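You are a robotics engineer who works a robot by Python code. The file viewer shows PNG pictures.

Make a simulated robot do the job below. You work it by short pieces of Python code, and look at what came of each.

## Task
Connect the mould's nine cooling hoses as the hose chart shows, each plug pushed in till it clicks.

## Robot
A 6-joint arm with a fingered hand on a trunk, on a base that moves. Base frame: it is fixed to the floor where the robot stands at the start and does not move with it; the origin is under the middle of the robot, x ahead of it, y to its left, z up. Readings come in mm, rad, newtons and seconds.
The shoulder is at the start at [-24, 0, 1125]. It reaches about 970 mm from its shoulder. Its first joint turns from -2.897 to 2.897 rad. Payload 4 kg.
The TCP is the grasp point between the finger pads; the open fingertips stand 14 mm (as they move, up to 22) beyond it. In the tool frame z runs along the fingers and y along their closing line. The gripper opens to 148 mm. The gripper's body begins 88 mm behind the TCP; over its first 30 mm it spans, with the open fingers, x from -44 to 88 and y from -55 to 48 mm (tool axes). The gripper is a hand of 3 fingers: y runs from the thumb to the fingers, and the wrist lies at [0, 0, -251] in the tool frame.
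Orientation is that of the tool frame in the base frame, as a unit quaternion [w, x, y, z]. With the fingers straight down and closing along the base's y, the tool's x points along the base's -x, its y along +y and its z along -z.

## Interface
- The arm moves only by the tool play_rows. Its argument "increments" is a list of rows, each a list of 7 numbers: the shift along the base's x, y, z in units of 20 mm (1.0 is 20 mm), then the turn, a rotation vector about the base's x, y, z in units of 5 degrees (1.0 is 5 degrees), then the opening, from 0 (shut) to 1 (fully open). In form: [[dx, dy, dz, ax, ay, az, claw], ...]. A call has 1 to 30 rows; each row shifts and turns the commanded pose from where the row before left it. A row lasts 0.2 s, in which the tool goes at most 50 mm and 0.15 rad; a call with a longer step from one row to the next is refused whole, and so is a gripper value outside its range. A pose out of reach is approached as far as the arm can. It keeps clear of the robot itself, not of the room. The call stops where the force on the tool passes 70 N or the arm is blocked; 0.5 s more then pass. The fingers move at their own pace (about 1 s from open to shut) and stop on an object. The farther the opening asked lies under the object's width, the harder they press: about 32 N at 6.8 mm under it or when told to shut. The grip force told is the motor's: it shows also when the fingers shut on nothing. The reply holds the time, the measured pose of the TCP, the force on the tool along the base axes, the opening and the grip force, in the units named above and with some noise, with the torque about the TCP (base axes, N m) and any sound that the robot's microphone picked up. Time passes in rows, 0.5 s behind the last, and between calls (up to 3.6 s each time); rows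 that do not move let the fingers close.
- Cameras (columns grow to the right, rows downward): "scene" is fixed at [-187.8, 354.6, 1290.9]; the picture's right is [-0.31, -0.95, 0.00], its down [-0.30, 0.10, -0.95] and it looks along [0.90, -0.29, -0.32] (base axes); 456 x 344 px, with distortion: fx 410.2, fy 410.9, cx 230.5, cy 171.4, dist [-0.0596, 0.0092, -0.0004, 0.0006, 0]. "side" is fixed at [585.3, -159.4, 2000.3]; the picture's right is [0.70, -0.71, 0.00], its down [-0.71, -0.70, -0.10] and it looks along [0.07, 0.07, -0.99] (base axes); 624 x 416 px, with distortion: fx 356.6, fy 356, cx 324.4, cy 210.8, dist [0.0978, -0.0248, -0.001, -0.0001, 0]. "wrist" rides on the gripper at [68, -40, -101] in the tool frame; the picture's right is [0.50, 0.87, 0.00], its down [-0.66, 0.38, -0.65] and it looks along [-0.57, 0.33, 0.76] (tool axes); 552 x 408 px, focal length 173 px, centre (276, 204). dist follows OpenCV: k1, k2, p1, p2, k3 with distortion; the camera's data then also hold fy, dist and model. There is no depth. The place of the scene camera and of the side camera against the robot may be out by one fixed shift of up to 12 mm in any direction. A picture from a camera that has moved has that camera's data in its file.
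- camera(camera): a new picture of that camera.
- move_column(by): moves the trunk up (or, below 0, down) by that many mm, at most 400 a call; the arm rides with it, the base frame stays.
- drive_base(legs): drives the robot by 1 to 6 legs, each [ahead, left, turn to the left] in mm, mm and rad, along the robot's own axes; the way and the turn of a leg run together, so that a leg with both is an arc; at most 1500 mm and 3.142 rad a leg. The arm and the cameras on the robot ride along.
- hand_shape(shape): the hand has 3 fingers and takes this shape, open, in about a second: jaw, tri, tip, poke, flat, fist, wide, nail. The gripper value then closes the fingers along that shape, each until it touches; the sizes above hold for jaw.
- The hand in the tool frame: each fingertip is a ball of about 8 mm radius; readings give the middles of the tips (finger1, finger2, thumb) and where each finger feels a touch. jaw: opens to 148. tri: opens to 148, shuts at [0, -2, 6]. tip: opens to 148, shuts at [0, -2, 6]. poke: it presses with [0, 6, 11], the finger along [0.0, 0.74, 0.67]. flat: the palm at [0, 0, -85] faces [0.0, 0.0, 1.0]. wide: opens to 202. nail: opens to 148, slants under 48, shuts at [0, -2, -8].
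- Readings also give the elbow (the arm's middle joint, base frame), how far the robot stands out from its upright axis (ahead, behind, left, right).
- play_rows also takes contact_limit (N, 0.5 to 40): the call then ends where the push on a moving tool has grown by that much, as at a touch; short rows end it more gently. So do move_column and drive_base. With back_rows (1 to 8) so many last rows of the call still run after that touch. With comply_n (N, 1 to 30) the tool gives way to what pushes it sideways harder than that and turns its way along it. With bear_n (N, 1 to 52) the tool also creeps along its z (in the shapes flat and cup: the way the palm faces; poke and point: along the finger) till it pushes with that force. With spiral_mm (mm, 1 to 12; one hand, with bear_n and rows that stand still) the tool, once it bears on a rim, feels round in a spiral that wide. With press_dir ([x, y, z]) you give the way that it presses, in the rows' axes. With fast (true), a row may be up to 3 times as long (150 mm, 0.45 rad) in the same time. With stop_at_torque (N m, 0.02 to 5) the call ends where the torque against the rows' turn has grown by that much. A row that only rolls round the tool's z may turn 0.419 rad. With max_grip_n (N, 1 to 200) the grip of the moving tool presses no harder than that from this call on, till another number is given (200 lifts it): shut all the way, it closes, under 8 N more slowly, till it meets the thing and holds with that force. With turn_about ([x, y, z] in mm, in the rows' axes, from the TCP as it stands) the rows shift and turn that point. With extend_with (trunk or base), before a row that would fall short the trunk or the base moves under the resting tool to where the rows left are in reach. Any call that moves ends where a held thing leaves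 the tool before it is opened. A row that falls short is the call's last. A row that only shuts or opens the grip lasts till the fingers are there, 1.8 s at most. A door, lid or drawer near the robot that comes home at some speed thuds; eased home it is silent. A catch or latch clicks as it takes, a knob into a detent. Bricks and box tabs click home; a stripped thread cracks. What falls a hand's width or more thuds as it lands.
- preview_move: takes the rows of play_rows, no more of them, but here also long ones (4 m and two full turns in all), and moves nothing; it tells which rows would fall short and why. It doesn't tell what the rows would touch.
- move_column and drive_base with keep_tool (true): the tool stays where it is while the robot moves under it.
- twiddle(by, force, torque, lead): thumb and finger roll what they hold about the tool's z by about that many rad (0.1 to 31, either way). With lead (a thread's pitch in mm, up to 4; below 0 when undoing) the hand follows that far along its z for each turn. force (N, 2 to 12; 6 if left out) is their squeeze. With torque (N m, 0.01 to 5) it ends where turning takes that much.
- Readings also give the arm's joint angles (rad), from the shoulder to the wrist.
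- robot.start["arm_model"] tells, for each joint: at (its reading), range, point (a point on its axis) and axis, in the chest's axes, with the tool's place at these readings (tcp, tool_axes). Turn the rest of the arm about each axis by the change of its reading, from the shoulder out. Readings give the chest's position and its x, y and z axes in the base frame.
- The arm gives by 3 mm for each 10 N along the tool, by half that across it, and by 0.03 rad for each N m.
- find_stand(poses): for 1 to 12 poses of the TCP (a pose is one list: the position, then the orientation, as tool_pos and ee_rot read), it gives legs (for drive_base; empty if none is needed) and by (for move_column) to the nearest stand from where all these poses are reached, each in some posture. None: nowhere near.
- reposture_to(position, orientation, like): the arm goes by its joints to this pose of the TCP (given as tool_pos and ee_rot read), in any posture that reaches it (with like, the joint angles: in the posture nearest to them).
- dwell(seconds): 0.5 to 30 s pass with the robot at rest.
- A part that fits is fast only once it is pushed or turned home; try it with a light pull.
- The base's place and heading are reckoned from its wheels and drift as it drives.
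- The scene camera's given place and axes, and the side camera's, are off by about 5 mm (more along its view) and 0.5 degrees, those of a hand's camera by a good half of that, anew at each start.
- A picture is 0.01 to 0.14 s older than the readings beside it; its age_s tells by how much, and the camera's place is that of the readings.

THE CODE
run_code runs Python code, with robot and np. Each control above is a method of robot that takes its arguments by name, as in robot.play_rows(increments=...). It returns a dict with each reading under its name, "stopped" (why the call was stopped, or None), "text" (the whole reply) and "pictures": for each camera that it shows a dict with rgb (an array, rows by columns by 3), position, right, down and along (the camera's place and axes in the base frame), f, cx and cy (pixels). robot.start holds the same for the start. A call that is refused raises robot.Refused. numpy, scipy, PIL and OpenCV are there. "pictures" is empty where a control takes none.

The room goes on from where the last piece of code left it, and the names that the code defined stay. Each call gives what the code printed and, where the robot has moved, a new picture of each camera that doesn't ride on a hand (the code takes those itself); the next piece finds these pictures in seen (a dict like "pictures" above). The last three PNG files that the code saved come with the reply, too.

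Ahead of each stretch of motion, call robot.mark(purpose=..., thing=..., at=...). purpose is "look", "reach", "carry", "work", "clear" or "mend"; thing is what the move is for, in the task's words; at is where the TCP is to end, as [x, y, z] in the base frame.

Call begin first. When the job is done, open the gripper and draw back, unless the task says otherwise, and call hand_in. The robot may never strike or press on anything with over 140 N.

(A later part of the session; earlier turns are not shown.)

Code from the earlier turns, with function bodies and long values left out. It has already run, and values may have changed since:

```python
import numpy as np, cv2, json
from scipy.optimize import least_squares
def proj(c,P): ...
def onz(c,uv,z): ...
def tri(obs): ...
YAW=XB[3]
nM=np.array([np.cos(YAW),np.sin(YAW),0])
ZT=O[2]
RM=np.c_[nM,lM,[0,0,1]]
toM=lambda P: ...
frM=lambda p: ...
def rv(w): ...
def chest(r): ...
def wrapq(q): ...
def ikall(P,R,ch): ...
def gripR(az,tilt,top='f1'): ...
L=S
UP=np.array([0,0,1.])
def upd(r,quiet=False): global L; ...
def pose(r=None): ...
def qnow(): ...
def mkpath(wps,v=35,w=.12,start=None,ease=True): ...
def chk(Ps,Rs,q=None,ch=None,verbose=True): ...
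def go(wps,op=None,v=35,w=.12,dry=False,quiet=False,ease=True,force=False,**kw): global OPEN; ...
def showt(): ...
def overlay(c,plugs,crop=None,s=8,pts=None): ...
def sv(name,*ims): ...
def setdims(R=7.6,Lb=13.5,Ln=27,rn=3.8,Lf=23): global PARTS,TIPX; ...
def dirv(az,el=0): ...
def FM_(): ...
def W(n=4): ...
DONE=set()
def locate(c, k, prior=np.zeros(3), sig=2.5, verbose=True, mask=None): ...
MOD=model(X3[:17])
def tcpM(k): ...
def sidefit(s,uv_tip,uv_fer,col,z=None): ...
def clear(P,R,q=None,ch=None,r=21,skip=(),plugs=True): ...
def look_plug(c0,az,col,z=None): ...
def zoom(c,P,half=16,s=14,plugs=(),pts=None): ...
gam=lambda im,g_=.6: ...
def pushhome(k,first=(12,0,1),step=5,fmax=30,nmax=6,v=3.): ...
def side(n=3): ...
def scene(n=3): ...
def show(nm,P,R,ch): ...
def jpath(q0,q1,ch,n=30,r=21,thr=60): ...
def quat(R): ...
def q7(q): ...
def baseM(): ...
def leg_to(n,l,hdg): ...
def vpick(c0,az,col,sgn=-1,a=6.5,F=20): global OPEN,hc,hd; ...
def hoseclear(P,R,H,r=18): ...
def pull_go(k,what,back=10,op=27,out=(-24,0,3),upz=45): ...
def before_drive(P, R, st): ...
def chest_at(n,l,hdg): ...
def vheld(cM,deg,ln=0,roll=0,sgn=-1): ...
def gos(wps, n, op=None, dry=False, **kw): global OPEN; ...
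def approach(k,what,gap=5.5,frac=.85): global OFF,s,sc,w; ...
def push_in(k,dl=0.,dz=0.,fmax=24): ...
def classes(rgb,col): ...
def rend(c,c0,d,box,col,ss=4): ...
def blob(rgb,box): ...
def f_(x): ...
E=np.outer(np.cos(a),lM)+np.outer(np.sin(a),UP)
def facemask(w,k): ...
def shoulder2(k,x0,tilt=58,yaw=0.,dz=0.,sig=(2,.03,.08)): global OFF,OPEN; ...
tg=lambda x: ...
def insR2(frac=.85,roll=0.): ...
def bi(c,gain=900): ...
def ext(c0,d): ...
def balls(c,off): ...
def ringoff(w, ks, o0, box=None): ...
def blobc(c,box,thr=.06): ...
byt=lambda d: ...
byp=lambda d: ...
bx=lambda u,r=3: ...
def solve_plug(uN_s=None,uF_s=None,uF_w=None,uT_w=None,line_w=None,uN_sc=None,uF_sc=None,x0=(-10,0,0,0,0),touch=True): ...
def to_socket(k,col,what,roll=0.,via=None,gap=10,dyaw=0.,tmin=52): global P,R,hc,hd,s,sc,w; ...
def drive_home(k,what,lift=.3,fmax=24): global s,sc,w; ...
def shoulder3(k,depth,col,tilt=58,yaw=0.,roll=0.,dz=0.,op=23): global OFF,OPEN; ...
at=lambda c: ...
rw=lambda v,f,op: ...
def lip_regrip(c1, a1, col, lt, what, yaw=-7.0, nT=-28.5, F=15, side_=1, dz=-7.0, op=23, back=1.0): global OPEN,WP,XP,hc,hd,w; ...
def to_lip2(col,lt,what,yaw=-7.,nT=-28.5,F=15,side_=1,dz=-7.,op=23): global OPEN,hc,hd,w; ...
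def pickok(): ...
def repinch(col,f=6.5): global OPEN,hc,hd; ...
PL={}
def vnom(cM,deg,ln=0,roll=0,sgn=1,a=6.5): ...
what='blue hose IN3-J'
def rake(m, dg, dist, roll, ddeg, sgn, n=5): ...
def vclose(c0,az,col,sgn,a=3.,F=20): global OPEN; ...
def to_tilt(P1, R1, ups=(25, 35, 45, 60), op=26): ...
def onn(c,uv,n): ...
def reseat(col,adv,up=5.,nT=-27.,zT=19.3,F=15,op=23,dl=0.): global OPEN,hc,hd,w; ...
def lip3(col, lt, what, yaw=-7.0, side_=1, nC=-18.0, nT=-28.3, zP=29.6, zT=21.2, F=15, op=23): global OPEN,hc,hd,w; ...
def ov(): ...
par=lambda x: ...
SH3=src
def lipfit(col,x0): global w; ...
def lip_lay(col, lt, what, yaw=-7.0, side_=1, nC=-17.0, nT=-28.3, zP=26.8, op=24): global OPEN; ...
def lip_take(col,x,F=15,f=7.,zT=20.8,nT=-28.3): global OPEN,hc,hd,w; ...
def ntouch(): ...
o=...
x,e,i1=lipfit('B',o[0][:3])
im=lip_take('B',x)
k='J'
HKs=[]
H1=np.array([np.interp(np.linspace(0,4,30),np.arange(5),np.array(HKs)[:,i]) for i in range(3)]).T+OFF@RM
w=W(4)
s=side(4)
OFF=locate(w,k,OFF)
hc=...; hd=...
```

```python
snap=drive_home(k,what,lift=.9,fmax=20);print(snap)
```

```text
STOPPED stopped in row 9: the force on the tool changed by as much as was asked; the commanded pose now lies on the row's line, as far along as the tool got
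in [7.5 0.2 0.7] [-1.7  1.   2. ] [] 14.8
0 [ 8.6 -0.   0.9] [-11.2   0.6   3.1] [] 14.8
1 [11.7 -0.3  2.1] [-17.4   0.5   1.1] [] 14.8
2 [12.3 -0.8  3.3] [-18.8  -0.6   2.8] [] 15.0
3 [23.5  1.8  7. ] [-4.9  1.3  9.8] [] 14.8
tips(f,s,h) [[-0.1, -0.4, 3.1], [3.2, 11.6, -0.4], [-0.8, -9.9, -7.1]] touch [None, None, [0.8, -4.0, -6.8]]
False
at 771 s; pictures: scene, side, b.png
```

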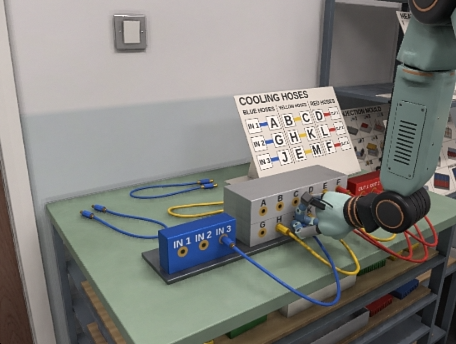

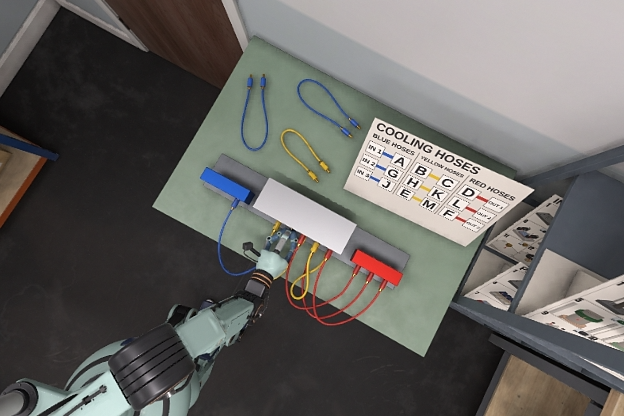

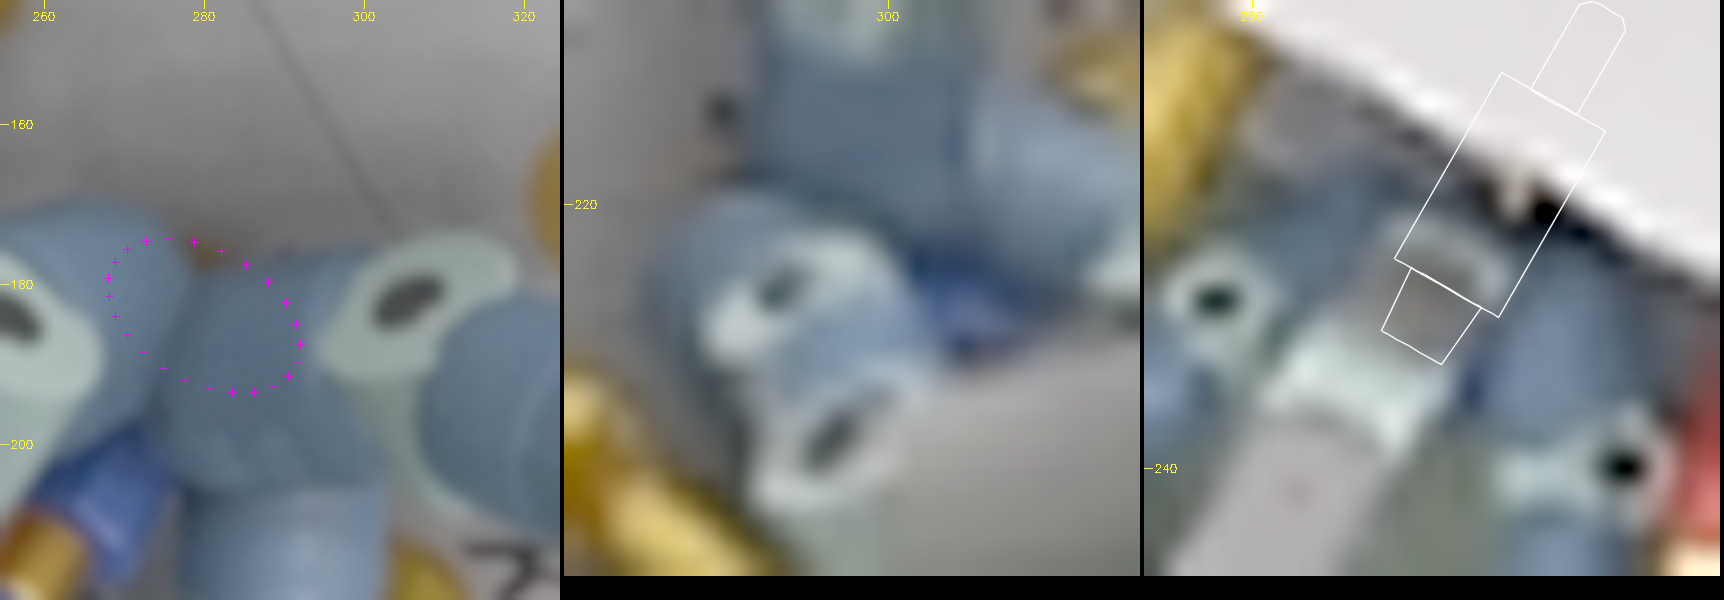

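```python
src=SH3.replace("np.r_[(P1-P)/20,0,0,0,OPEN]","np.r_[(P1-P+RM@np.array([0,F[1]*.2,F[2]*.25]))/20,0,0,0,OPEN]");assert src!=SH3
exec(src);SH3=src
im,ok=shoulder3(k,7.,'B',tilt=56,roll=3);print(ok,tcpM(k))
w=W(2);ims=[im,gam(overlay(w,[],(245,135,330,225),7,proj(w,MOD[k]+OFF+11*E)),.6)]
sv('a.png',*ims)
```

```text
tips(f,s,h) [[16.4, 0.6, 11.6], [-2.4, 17.1, -14.0], [-1.1, -17.3, -11.5]] touch []
rings [('B', [3.0, 1.4], np.float64(10.33), 48), ('C', [2.7, 1.5], np.float64(10.16), 48), ('G', [2.9, 0.7], np.float64(10.22), 38), ('J', [2.2, 0.5], np.float64(10.7), 18)] off M [-2.34  2.61  1.1 ] res 1.9 dP [-0.11 -2.38  0.52]
stuck depth 10.7 yaw -1.5 pitch 3.1 e 0.105 shoulder err [0.  2.8 0.1] [1.  1.3 1.1]
closed [-1.1 -0.3  1.6] 8.9 5.8
tips(f,s,h) [[14.4, 0.4, 5.8], [1.3, 10.3, -8.7], [0.6, -10.1, -7.8]] touch [[18.5, -0.8, -0.0], [2.6, 4.7, -7.6], [2.2, -4.0, -7.3]]
True [-39.13   0.63   5.86]
at 775 s; pictures: scene, side, a.png
```

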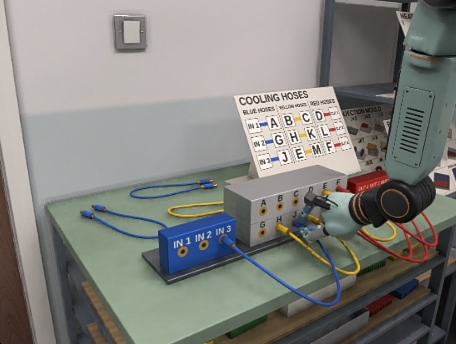

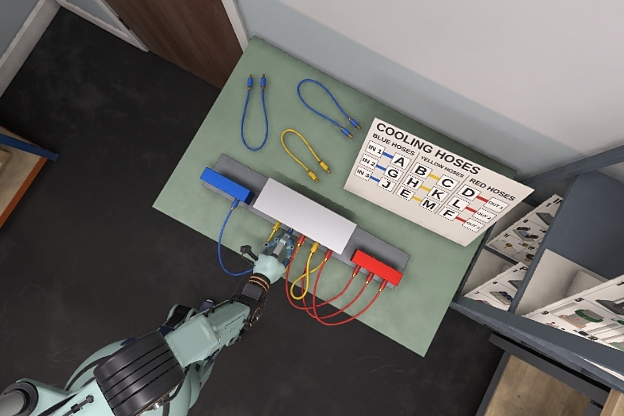

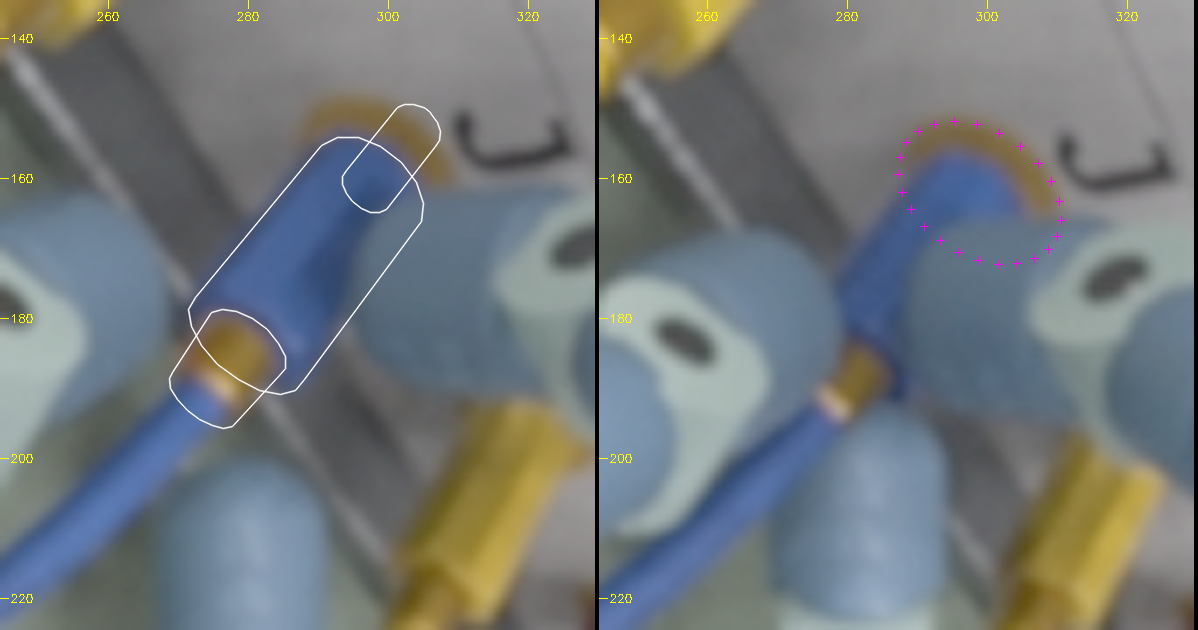

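```python
snap=pushhome(k,(11,0,1));print(snap);showt()
w=W(2);s=side(2);ims=[gam(overlay(w,[],(245,135,330,225),6,proj(w,MOD[k]+OFF+11*E)),.6),gam(zoom(s,MOD[k]-30*nM,12,22,plugs=[(MOD[k]-13.7*nM,nM)]),.7)]
if snap:
    DONE.add(k);ims.append(pull_go(k,what,10,op=25,upz=50))
sv('a.png',*ims)
```

```text
0 tcp [-35.5   0.3   7.8] F [-12.8  -0.9   5.4] grip 8.8 5.1 ['heard: snap'] 
True
tips(f,s,h) [[13.1, 0.9, 5.4], [0.9, 10.1, -10.2], [0.6, -10.1, -7.8]] touch [[17.2, 1.1, -1.1], [1.9, 5.3, -9.1], [2.4, -4.1, -7.9]]
pull [-36.7   0.2   7.1] [4.3 0.1 2.8] []
at 780 s; pictures: scene, side, a.png
```

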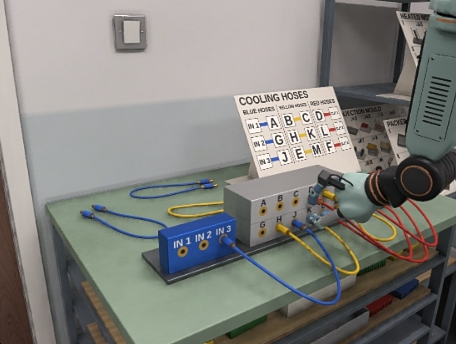

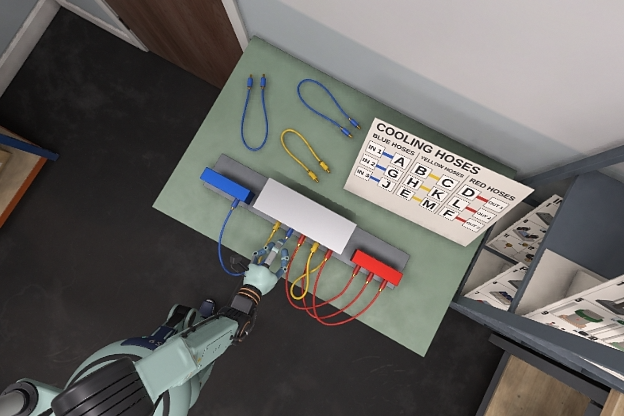

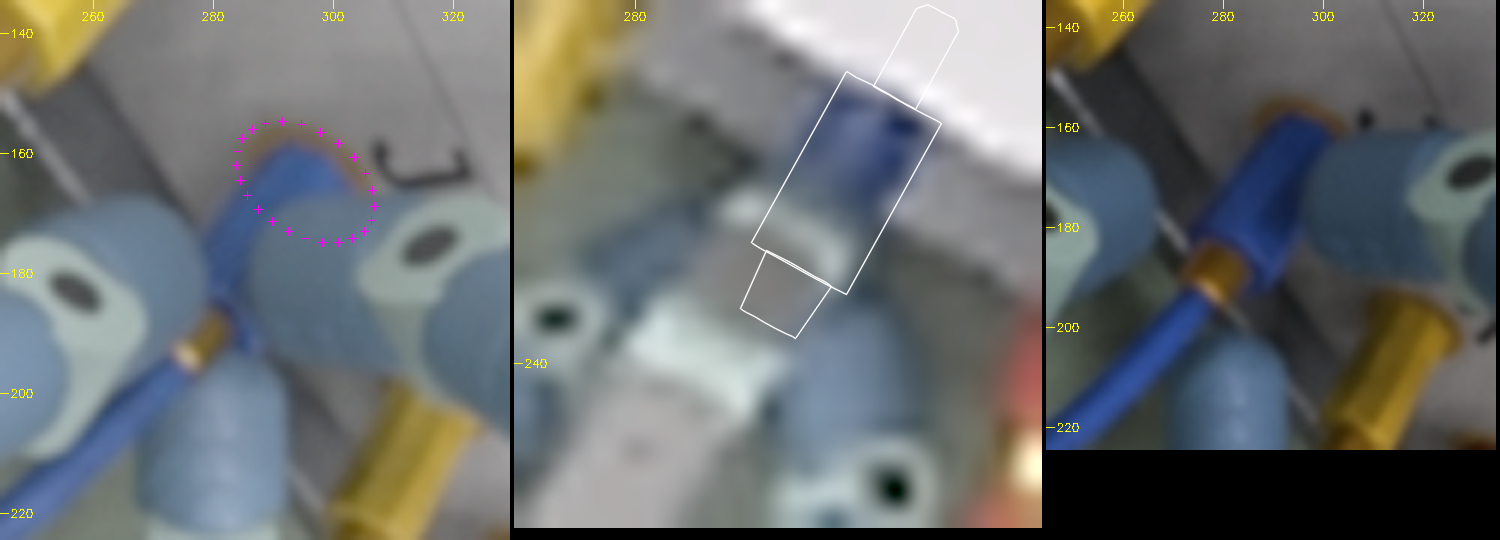

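```python
s=side(5)
PL['Ya1']=sidefit(s,(317.5,181.3),(308.7,170.5),'Y');PL['Ya2']=sidefit(s,(328.7,171.8),(320.5,160.7),'Y')
sv('b.png',gam(overlay(s,[(PL[j][0],dirv(PL[j][1])) for j in('Ya1','Ya2')],(270,115,360,205),8),.8))
c0,a0=PL['Ya1'];c0=c0+OFF*[1,1,0];m=toM(c0);dg=np.degrees(wrapq(a0-YAW))
S1=(-470,175,9.6);ch1=chest_at(*S1)
for nm,p in (('pick',vnom([m[0],m[1],7.6],dg,0,0,-1)),('l1',vnom([190,110,200],-70,5,0,-1)),('l2',vnom([170,130,330],-25,10,0,-1)),('l3',vnom([120,125,425],0,10,0,-1)),('l4',vnom([15,115,400],0,0,0,-1)),('l5',vnom([-64,140,19],0,0,0,-1))):show(nm,*p,ch1)
Pl,Rl=vnom([m[0],m[1],53],dg,0,0,-1);print({k_:(round(float(v[0]),1),v[1]) for k_,v in clear(*vnom([m[0],m[1],7.6],dg,0,0,-1),r=26).items() if v[0]<40})
Pb,Rb=before_drive(Pl+130*UP,Rl,S1);print(toM(Pb));ch=chest(L);q0=qnow()
q1=[q for q in ikall(Pb,Rb,ch) if q[4]>0][0];print(q0,q1);jpath(q0,q1,ch)
```

```text
side fit M [180.93  51.28   7.6 ] dir -110.0 err 0.07
side fit M [225.38  32.43   7.6 ] dir -111.7 err 0.08
pick d 677 [([0.35, 1.12, 0.93, 0.03, 1.02, 0.15], np.float64(0.9)), ([0.35, 1.12, 0.93, -3.11, -1.02, -2.99], np.float64(-0.25))]
l1 d 686 [([0.23, 0.87, 0.86, -0.07, 1.31, -0.4], np.float64(0.7)), ([0.23, 0.87, 0.86, 3.08, -1.31, 2.75], np.float64(-0.21))]
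l2 d 672 [([0.2, 0.61, 0.97, -0.06, 1.33, -1.16], np.float64(0.68)), ([0.2, 0.61, 0.97, 3.09, -1.33, 1.98], np.float64(-0.22))]
l3 d 670 [([0.25, 0.44, 0.99, 0.03, 1.47, -1.66], np.float64(0.54)), ([0.25, 0.44, 0.99, -3.11, -1.47, 1.48], np.float64(-0.25))]
l4 d 609 [([0.28, 0.24, 1.36, 0.02, 1.48, -1.69], np.float64(0.53)), ([0.28, 0.24, 1.36, -3.12, -1.48, 1.45], np.float64(-0.26))]
l5 d 418 [([0.23, 0.57, 2.12, 0.04, 0.38, -1.67], np.float64(0.44)), ([0.23, 0.57, 2.12, -3.1, -0.38, 1.47], np.float64(-0.24))]
{'mould': (29.0, 26), 'plate': (32.9, 23), 'table': (3.6, 1)}
[ 55.94  77.41 189.  ]
[ 0.67  0.67  2.24 -0.65 -0.85  1.29] [0.36 0.9  0.86 0.03 1.32 0.15]
dev 128 sink 20 clear {'mould': (-11.0, 'sph26', 'row17'), 'plate': (36.9, 'sph22', 'row8'), 'table': (44.1, 'sph23', 'row7'), 'plugH': (40.1, 'sph23', 'row2'), 'plugK': (3.2, 'sph21', 'row7'), 'plugM': (32.8, 'sph13', 'row9'), 'plugF': (3.5, 'sph14', 'row11'), 'plugJ': (12.9, 'sph23', 'row5'), 'plugL': (13.6, 'sph10', 'row7'), 'plugD': (-17.2, 'sph25', 'row14'), 'plugE': (-8.7, 'sph14', 'row6')}
at 780 s; pictures: b.png
```

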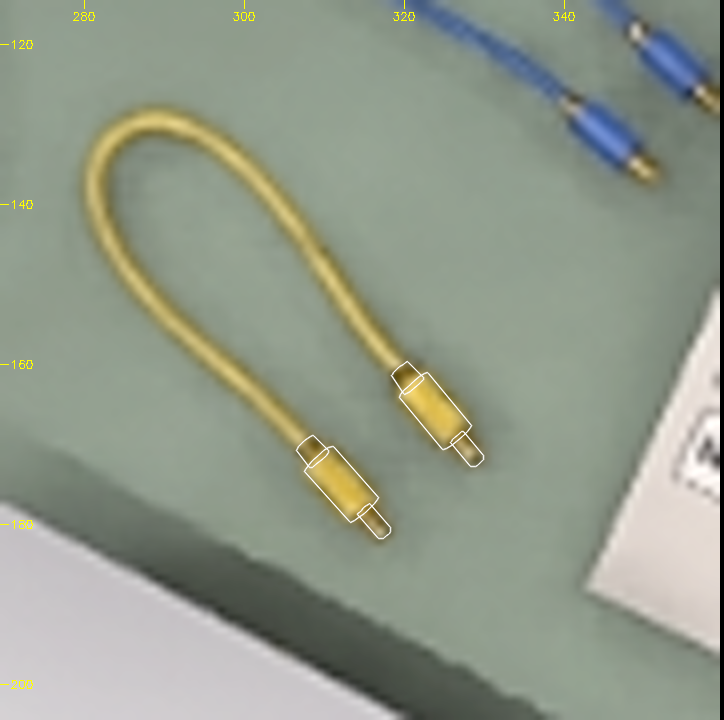

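```python
def find_up(Pb,Rb,cands):
    ch=chest(L);best=None
    q1=[q for q in ikall(Pb,Rb,ch) if q[4]>0][0]
    for cM,t,az in cands:
        Ra=gripR(YAW+np.radians(az),np.radians(t));Pa=frM(cM);Ps,Rs=mkpath([(Pa,Ra)],v=30);ok,qs=chk(Ps,Rs,verbose=False)
        print(cM,t,az,ok,qs[-1].round(2),end=' ');b=jpath(qs[-1],q1,ch,thr=45)
    return q1
q1=find_up(Pb,Rb,[([-55,55,200],55,-10),([-50,60,230],55,-15),([-30,65,230],60,-15),([-30,65,250],60,-15)])
```

```text
[-55, 55, 200] 55 -10 True [ 0.48  0.33  2.29 -0.27 -0.52  1.23] dev 62 sink 25 clear {'mould': (29.7, 'sph20', 'row15')}
[-50, 60, 230] 55 -15 True [ 0.42  0.26  2.27 -0.02 -0.41  1.09] dev 25 sink 8 clear {}
[-30, 65, 230] 60 -15 True [ 0.39  0.32  2.25  0.04 -0.54  1.06] dev 26 sink 16 clear {'mould': (40.5, 'sph20', 'row18')}
[-30, 65, 250] 60 -15 True [ 0.39  0.27  2.24  0.04 -0.48  1.05] dev 20 sink 6 clear {}
at 780 s; pictures: none, as the robot has not moved
```

```python
what='yellow hose B-C'
robot.mark(purpose='reach',thing=what+', first plug',at=list(map(float,frM([m[0],m[1],14]))))
r=go([(frM([-50,60,230]),gripR(YAW+np.radians(-15),np.radians(55)))],op=35/148,v=32,quiet=True)
r=upd(robot.reposture_to(position=list(map(float,Pb)),orientation=quat(Rb),like=q7(q1)),True);print(r['stopped'],qnow(),toM(pose()[0]),FM_())
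r=upd(robot.drive_base(legs=[leg_to(*S1)]),True);print(r['stopped'],baseM(),toM(pose()[0]),r['grip_width'])
r=go([(Pl,Rl)],v=30,quiet=True)
c1,a1,im,w=look_plug(c0,a0,'Y')
sv('b.png',im,gam(w['rgb'],.8))
```

```text
None [0.36 0.9  0.86 0.03 1.32 0.15] [ 54.28  76.86 188.93] [-0.27  0.82 -0.2 ]
None [-475.07  179.74    9.47] [181.47  50.62 189.63] 34.5
wrist fit M [177.61  51.09   7.6 ] dir -110.6 moved [-1.3 -2.2  0. ] err 0.021 dP [0.06 0.25 0.3 ]
at 788 s; pictures: scene, side, b.png
```

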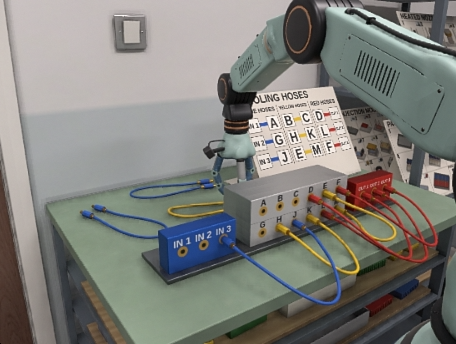

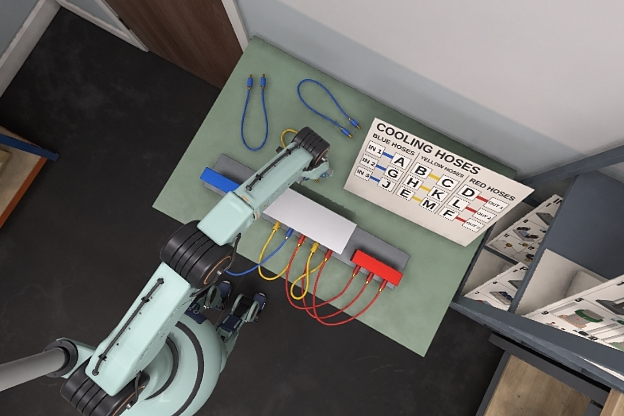

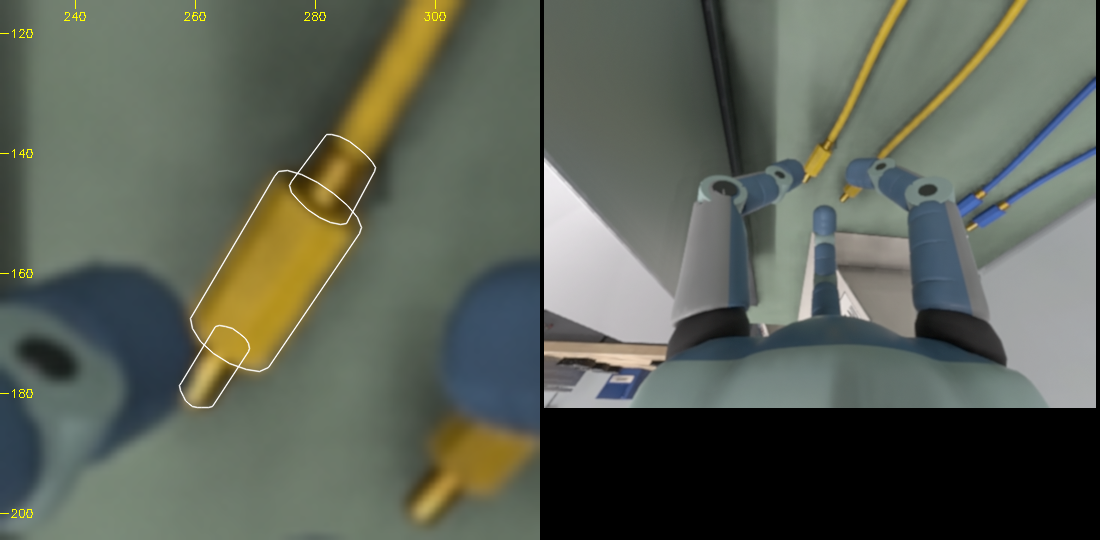

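```python
COL='Y'
im,w=vpick(c1,a1,'Y',-1);sv('b.png',im)
print(toM(pose()[0]+pose()[1]@hc))
```

```text
STOPPED stopped in row 4: the force on the tool changed by as much as was asked; the commanded pose now lies on the row's line, as far along as the tool got
down [-0.7 -0.2  2.5] [-0.3  0.1  0.6] [[21.8, 12.3, 6.4], [-22.5, 12.7, 5.9], [-0.5, -26.3, 5.6]] [None, [-20.6, 12.4, 15.0], None]
grip 13.3 19.3 [ 0.1 -0.1  0.6] [[6.6, 6.0, 2.3], [-10.2, 8.2, 3.6], [-0.4, -17.5, 6.1]] [[5.6, 0.6, 4.4], [-6.5, 3.9, 4.9], [0.7, -14.2, 5.5]]
in hand [ 5.65 -8.1   4.96] [10.61  1.39] e 0.015
[177.58  56.71  10.97]
at 793 s; pictures: scene, side, b.png
```

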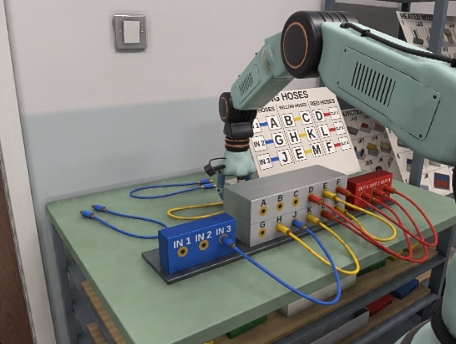

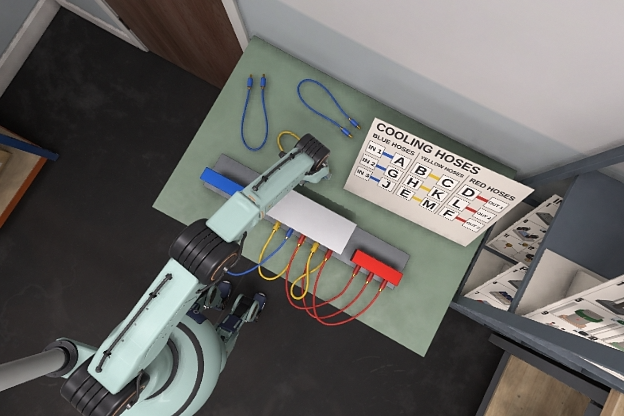

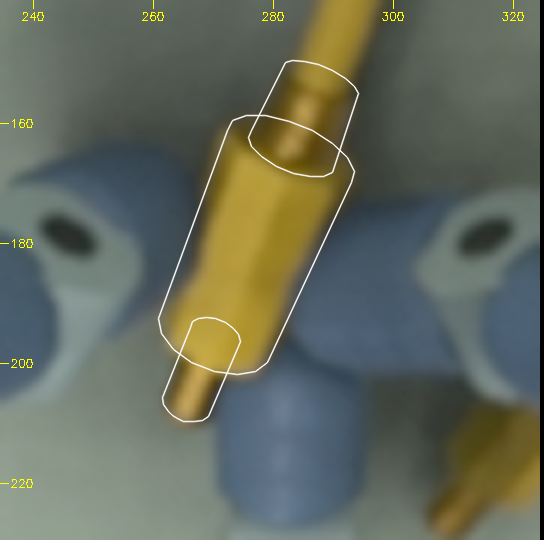

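```python
robot.mark(purpose='carry',thing=what+' to the front of the mould',at=list(map(float,vheld([-64,140,10],0)[0])))
d_=np.degrees(wrapq(np.arctan2(*(pose()[1]@hd)[[1,0]])-YAW));print(d_)
wp=[vheld([181,62,60],d_+6),vheld([205,95,200],-80,5),vheld([208,115,330],-48,5),vheld([165,120,425],-12,5)]
r=gos(wp,26);print(r['gripper_force'],r['grip_width'],L['fingertips'],L.get('touch'))
assert not r['stopped'] and ntouch()>=2
r=gos([vheld([70,117,425],-3,2),vheld([15,115,405],0,0)],11);print(r['gripper_force'],r['grip_width'],L['fingertips'],L.get('touch'))
ims=[]
for i in range(3):
    sc=scene(1);s=side(1);ims+= [np.vstack([gam(overlay(sc,[],(215,140,305,230),6),.8),gam(overlay(s,[],(180,180,270,260),6),.8)])]
sv('b.png',*ims)
```

```text
-100.28626442751246
rows 26 ikerr 0.0616 margin 0.24 maxstep 0.15 minJ6 1.02 qend [ 0.25  0.74  0.47  0.01  1.77 -1.26]
clear {'table': (5.9, 'sph1', 'row0')}
Traceback (most recent call last):
  File "code330", line 4, in <module>
    r=gos(wp,26);print(r['gripper_force'],r['grip_width'],L['fingertips'],L.get('touch'))
                       ~^^^^^^^^^^^^^^^^^
TypeError: 'NoneType' object is not subscriptable
at 793 s; pictures: none, as the robot has not moved
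```

```python
wp=[vheld([180,62,60],d_+6),vheld([185,95,200],-80,5),vheld([172,115,330],-48,8),vheld([125,120,425],-12,10)]
r=gos(wp,26);print(r['gripper_force'],r['grip_width'],L['fingertips'],L.get('touch'))
assert not r['stopped'] and ntouch()>=2
r=gos([vheld([60,117,425],-4,4),vheld([15,115,405],0,0)],11);print(r['gripper_force'],r['grip_width'],L['fingertips'],L.get('touch'))
ims=[]
for i in range(3):
    sc=scene(1);s=side(1);ims+= [np.vstack([gam(overlay(sc,[],(215,140,305,230),6),.8),gam(overlay(s,[],(180,180,270,260),6),.8)])]
sv('b.png',*ims)
```

```text
rows 26 ikerr 0.0002 margin 0.50 maxstep 0.14 minJ6 1.02 qend [ 0.25  0.49  0.91 -0.    1.5  -1.26]
clear {'table': (5.9, 'sph1', 'row0')}
19.9 19.3 [[9.5, 6.1, 4.5], [-6.8, 4.9, 2.4], [0.3, -14.2, 3.3]] [[9.8, 0.3, 11.6], [-7.4, 0.0, 10.3], [-0.3, -11.0, 5.8]]
rows 11 ikerr 0.0001 margin 0.48 maxstep 0.07 minJ6 1.50 qend [ 0.29  0.26  1.32  0.02  1.5  -1.51]
clear {}
0.2 5.2 [[9.4, 5.6, 5.6], [-8.1, 4.3, 6.1], [0.1, -11.6, 6.0]] None
at 800 s; pictures: scene, side, b.png
```

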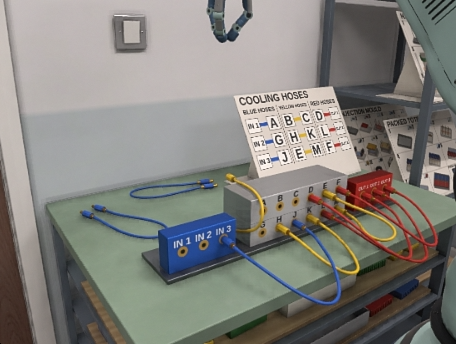

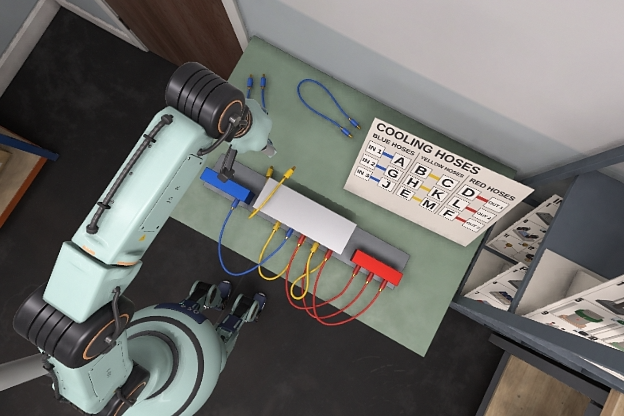

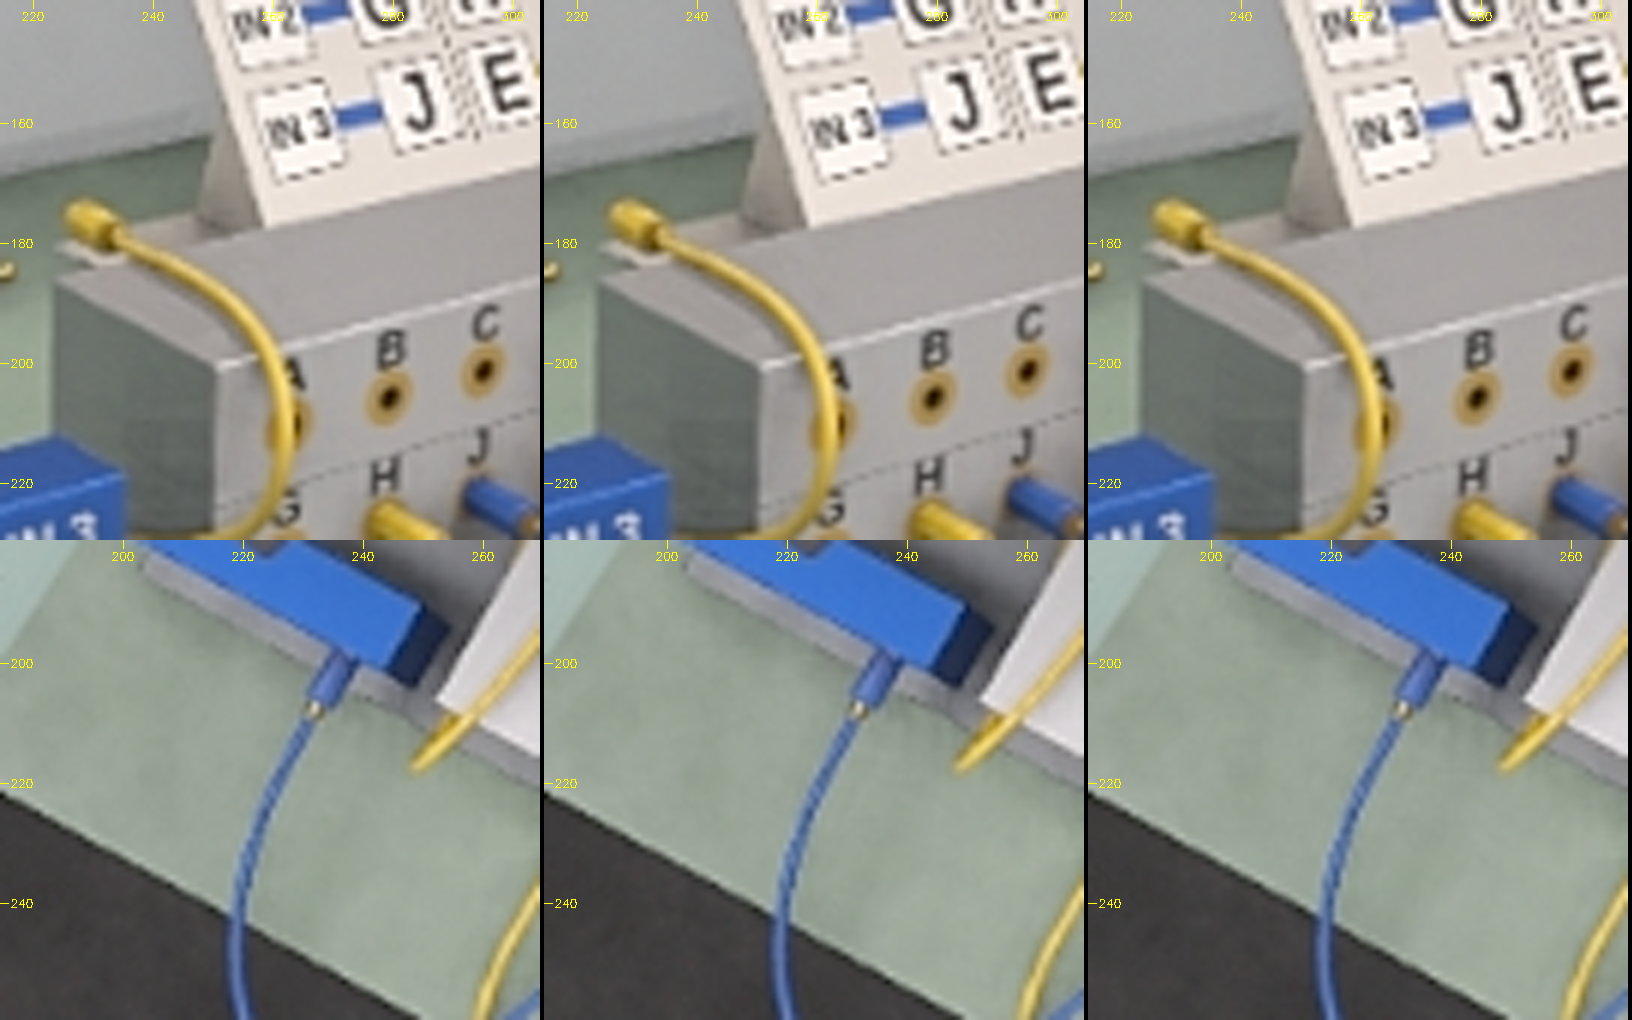

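```python
s=side(5);sc=scene(5);w=W(4);print(r['text'][:900])
sv('b.png',gam(overlay(s,[],(235,150,315,230),10),.8),gam(overlay(sc,[],(180,155,300,265),8),.7))
sv('a.png',gam(overlay(w,[],(150,40,400,240),5),.8))
```

```text
time: 799.7
tool_pos: [648.0, 94.8, 1289.2]
ee_rot: [0.081, 0.042, 0.996, 0.012]
wrist_force: [-0.1, -0.7, 0.8]
moment: [0.0, -0.01, -0.01]
grip_width: 5.2
gripper_force: 0.2
shape: jaw
fingertips: [[9.4, 5.6, 5.6], [-8.1, 4.3, 6.1], [0.1, -11.6, 6.0]]
joint angles: [0.251, 0.48, 0.0, 0.927, 0.0, 1.503, -1.276]
elbow: [273.5, 20.0, 1464.6]
joints allow a turn about the tool's z of: [4.189, -1.745]
trunk travel left (down, up): [-315.0, 2.0]
robot x, y, heading: [56.2, -28.4, 0.462]
stands out: [631.0, 260.0, 350.0, 260.0]
chest position: [26.3, -46.1, 1169.5]
chest axes: [[0.8938, 0.4428, -0.0714], [-0.4439, 0.8961, 0.0001], [0.064, 0.0316, 0.9974]]
heard: thud
stops so far: 1
stopped in row 4: the held thing left the tool; the commanded pose is now the measured one
at 800 s; pictures: b.png, a.png
```

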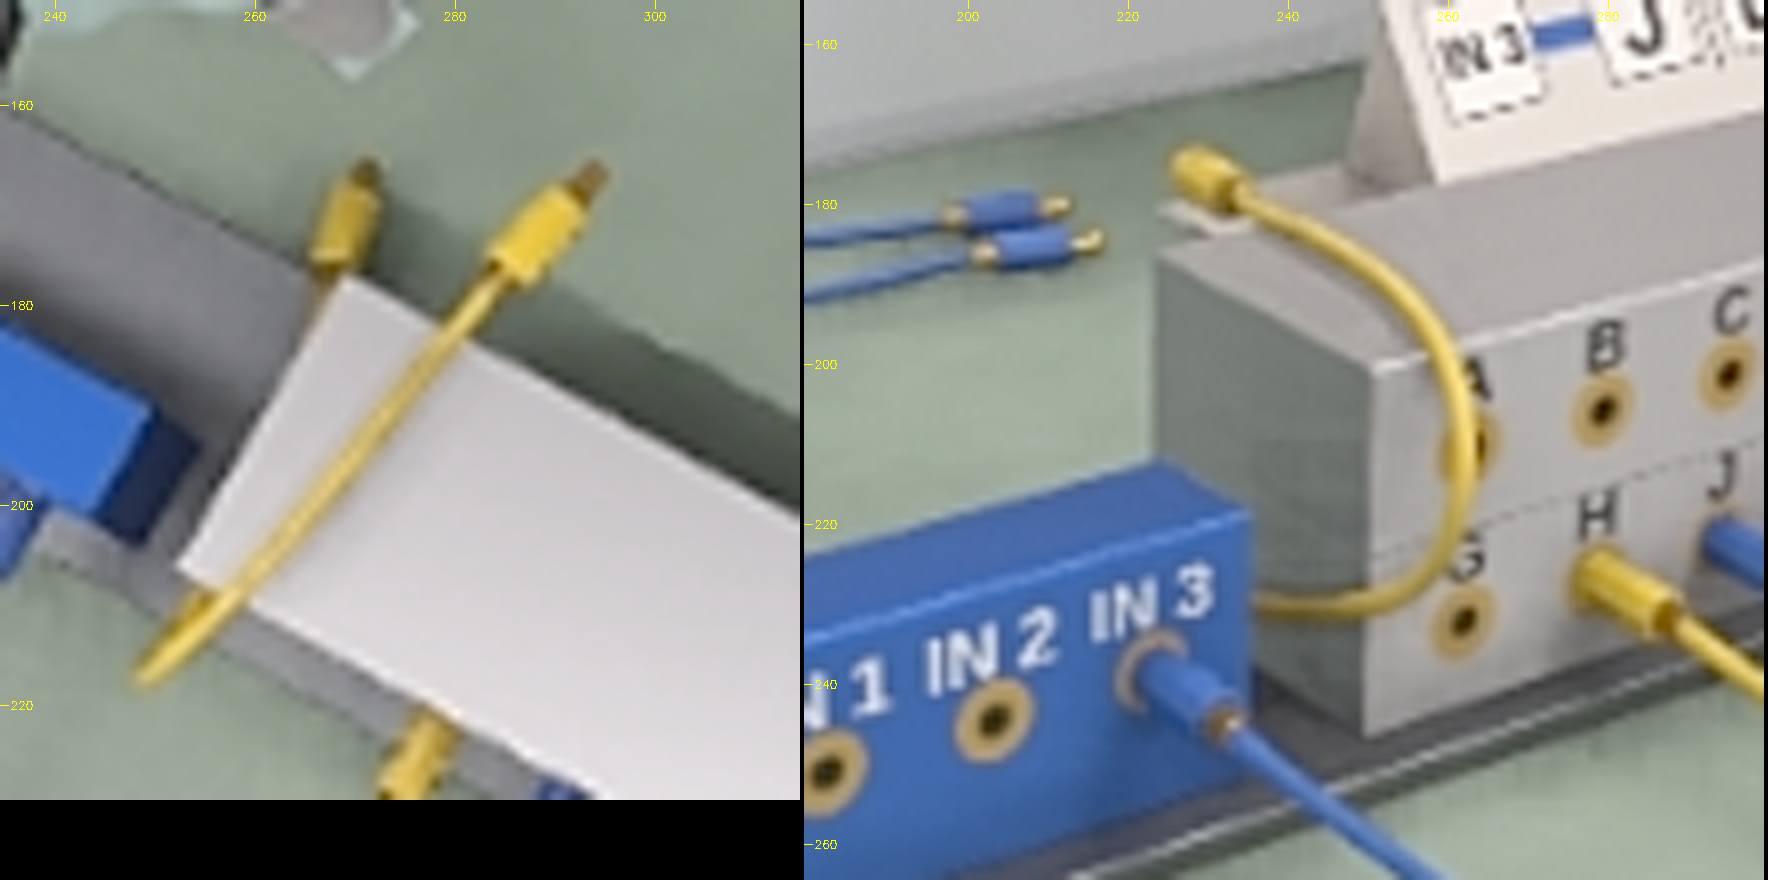

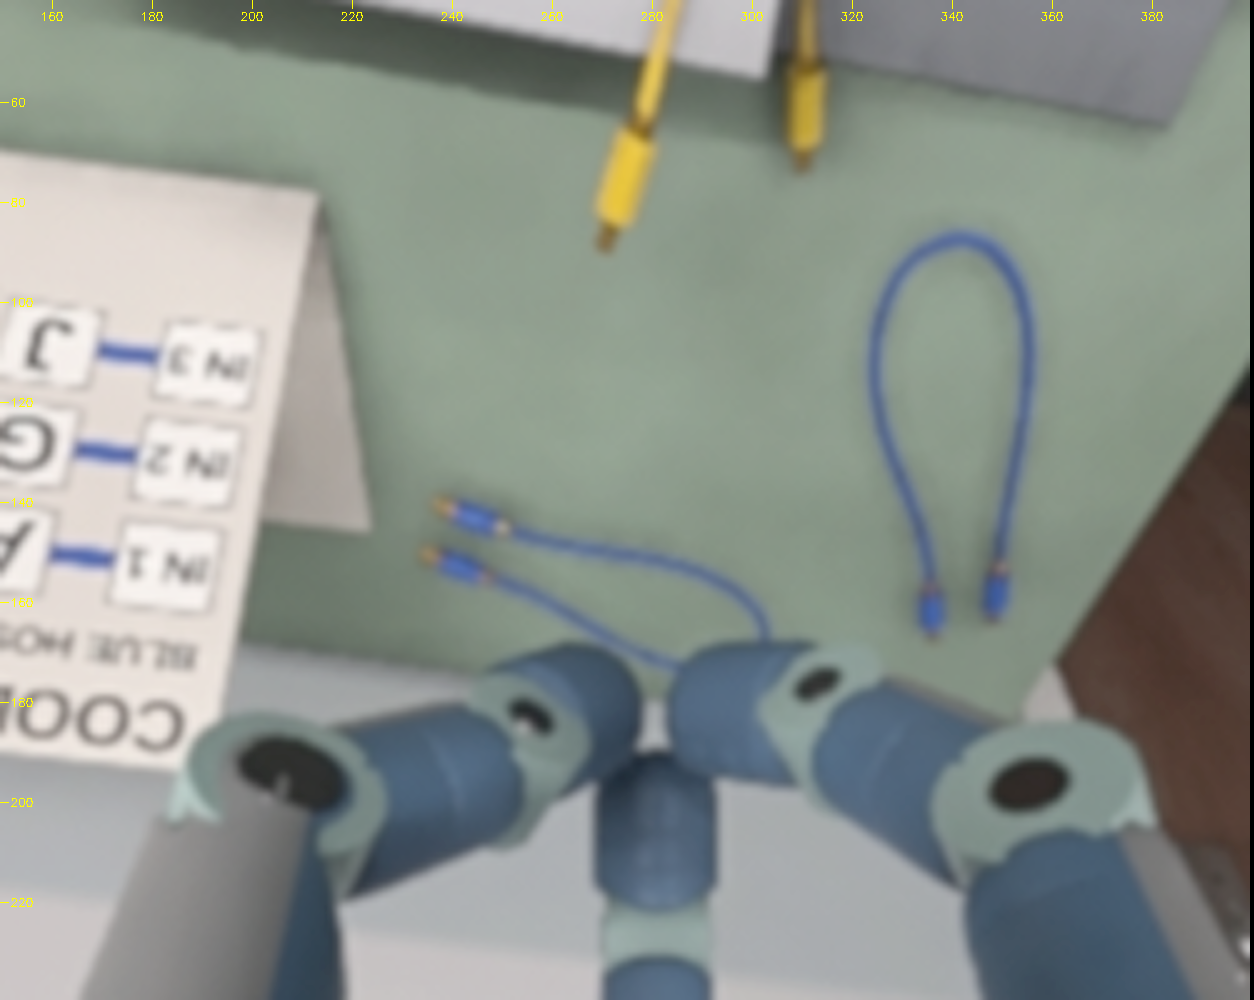

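```python
def fit3(cams,x0,col,sig=(5,5,5,.2,.2)):
    par=lambda x:(frM(x[:3]),dirv(YAW+x[3],x[4]))
    return par
wo=dict(w);wo['position']=w['position']-OFF
Fe,r1=tri([(s,(284.4,177.4)),(sc,(234.2,179)),(wo,(278.3,65))]);No,r2=tri([(s,(293.3,167.5)),(wo,(270.6,87.3))])
print(toM(Fe),r1,toM(No),r2)
def fy(x):
    c=frM(x[:3]);d=dirv(YAW+x[3],x[4])
    return np.r_[(proj(s,[c+20.8*d])[0]-(293.3,167.5))/.3,(proj(s,[c-17*d])[0]-(284.4,177.4))/.4,(proj(s,[c])[0]-(288.6,172.7))/.3,(proj(sc,[c-17*d])[0]-(234.2,179))/.4,(proj(sc,[c])[0]-(229.9,176.4))/.3,(proj(wo,[c])[0]-(274.8,75.6))/1.5]
o=least_squares(fy,[135,95,112,-.2,0]);x=o.x;print(x[:3],np.degrees(x[3:]),o.fun.round(1));cY=frM(x[:3]);dY=dirv(YAW+x[3],x[4]);xY=x
sv('b.png',gam(zoom(s,cY,16,18,plugs=[(cY,dY)]),.8),gam(zoom(sc,cY,16,18,plugs=[(cY,dY)]),.7))
for t in (40,44,48):
    Rg=gripR(YAW+x[3],np.radians(t));Pg=cY-8*dY+7.3*UP
    print(t,{k_:(round(float(v[0]),1),v[1]) for k_,v in clear(Pg,Rg,r=21).items() if v[0]<25});show('g',Pg,Rg,chest(L));show('p',Pg-38*Rg[:,2]+10*UP,Rg,chest(L))
```

```text
[117.31 103.92 115.42] [array([0.1, 0.4]), array([-0.2, -0.1]), array([0.2, 0.5])] [154.16  94.54 119.99] [array([0. , 0.6]), array([0.3, 1. ])]
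[135.94 100.94 115.24] [-10.55   0.79] [-0.8 -0.4  1.  -0.3 -0.3  0.4 -1.7 -0.3  2.   0.4  0.5  1.1]
40 {'mould': (-3.3, 13)}
g d 451 [([0.26, 0.53, 2.01, -2.9, 0.17, -2.25], np.float64(-0.04)), ([0.26, 0.53, 2.01, 0.24, -0.17, 0.89], np.float64(0.56))]
p d 429 [([0.26, 0.41, 2.09, -2.79, 0.12, -2.37], np.float64(0.08)), ([0.26, 0.41, 2.09, 0.35, -0.12, 0.78], np.float64(0.48))]
44 {'mould': (-3.7, 13)}
g d 438 [([0.26, 0.54, 2.06, -2.97, 0.29, -2.18], np.float64(-0.11)), ([0.26, 0.54, 2.06, 0.17, -0.29, 0.96], np.float64(0.51))]
p d 413 [([0.26, 0.41, 2.14, -2.93, 0.25, -2.22], np.float64(-0.07)), ([0.26, 0.41, 2.14, 0.21, -0.25, 0.92], np.float64(0.43))]
48 {'mould': (-3.6, 13)}
g d 426 [([0.26, 0.55, 2.1, -3.0, 0.41, -2.15], np.float64(-0.14)), ([0.26, 0.55, 2.1, 0.14, -0.41, 0.99], np.float64(0.47))]
p d 398 [([0.25, 0.42, 2.19, -2.98, 0.38, -2.17], np.float64(-0.12)), ([0.25, 0.42, 2.19, 0.16, -0.38, 0.97], np.float64(0.38))]
at 800 s; pictures: b.png
```

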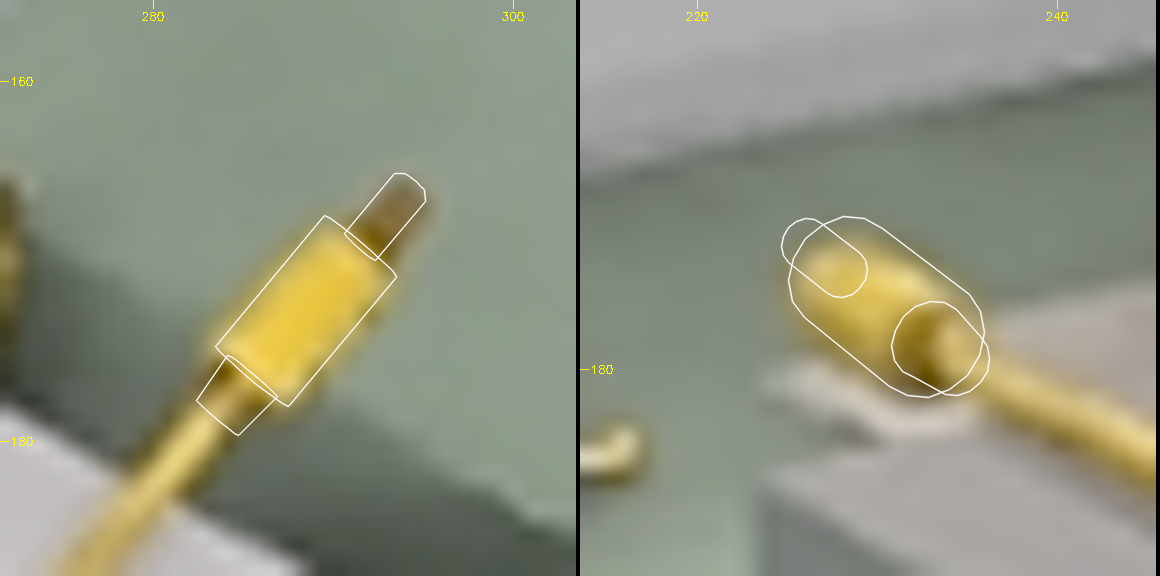

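```python
cY=frM([135.8,100.8,113.]);dY=dirv(YAW+np.radians(-10.5),np.radians(-5))
for t in (30,36,42,48):
  for yw in (-3,2):
    out=[]
    for f_ in (4,6,8):
        Rg=gripR(YAW+np.radians(yw),np.radians(t));Pg=cY-f_*dY+7.3*UP;v=clear(Pg,Rg,r=19.5)['mould'];out.append((f_,round(float(v[0]),1),v[1]))
    print(t,yw,out)
print(toM(onz(s,(269.2,177),ZT+112.5)),toM(onz(s,(313,199.5),ZT+112.5)),toM(onz(s,(252.3,206),ZT+112.5)))
```

```text
30 -3 [(4, 4.3, 13), (6, 2.7, 13), (8, 1.1, 13)]
30 2 [(4, 4.8, 23), (6, 3.1, 23), (8, 1.6, 23)]
36 -3 [(4, 2.0, 14), (6, 1.6, 14), (8, 0.4, 13)]
36 2 [(4, 2.3, 24), (6, 1.7, 24), (8, 0.8, 23)]
42 -3 [(4, -0.6, 14), (6, -1.2, 14), (8, -1.4, 14)]
42 2 [(4, -0.3, 24), (6, -1.0, 24), (8, -1.4, 24)]
48 -3 [(4, -3.0, 14), (6, -3.9, 14), (8, -4.3, 14)]
48 2 [(4, -2.6, 24), (6, -3.6, 24), (8, -4.2, 24)]
[ 98.32 144.69 112.5 ] [101.67   0.6  112.5 ] [  0.63 145.31 112.5 ]
at 800 s; pictures: none, as the robot has not moved
```

```python
cY=frM([135.8,100.8,113.])+OFF*[1,1,0];Rg=gripR(YAW+np.radians(-5),np.radians(36));Pg=cY-7.5*dY+7.3*UP
P1=Pg-36*Rg[:,2]+6*UP;ch=chest(L);q0=qnow()
Pm=P1+RM@np.array([-15,0,35]);Rm=gripR(YAW+np.radians(-5),np.radians(42))
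q1=[q for q in ikall(Pm,Rm,ch) if q[4]<0][0];print(q0,q1);b=jpath(q0,q1,ch)
Ps,Rs=mkpath([(P1,Rg),(Pg,Rg)],v=10,start=(Pm,Rm));ok,qs=chk(Ps,Rs,q1,ch);print(qs.round(2))
```

```text
[ 0.25  0.48  0.93  0.    1.5  -1.28] [ 0.31  0.32  2.14 -0.4  -0.13  1.42]
dev 67 sink 0 clear {'mould': (59.1, 'sph20', 'row29')}
rows 10 ikerr 0.0002 margin 0.42 maxstep 0.38 minJ6 0.05 qend [ 0.29  0.53  1.97 -0.64 -0.07  1.66]
[[ 0.31  0.32  2.14 -0.4  -0.13  1.42]
 [ 0.3   0.33  2.13 -0.43 -0.12  1.45]
 [ 0.3   0.35  2.11 -0.49 -0.1   1.51]
 [ 0.3   0.38  2.09 -0.63 -0.08  1.65]
 [ 0.3   0.4   2.06 -0.89 -0.06  1.92]
 [ 0.3   0.43  2.03 -1.27 -0.05  2.29]
 [ 0.3   0.45  2.02 -1.03 -0.05  2.05]
 [ 0.29  0.48  2.   -0.86 -0.06  1.88]
 [ 0.29  0.5   1.99 -0.73 -0.06  1.76]
 [ 0.29  0.52  1.97 -0.66 -0.07  1.69]
 [ 0.29  0.53  1.97 -0.64 -0.07  1.66]]
at 800 s; pictures: none, as the robot has not moved
```

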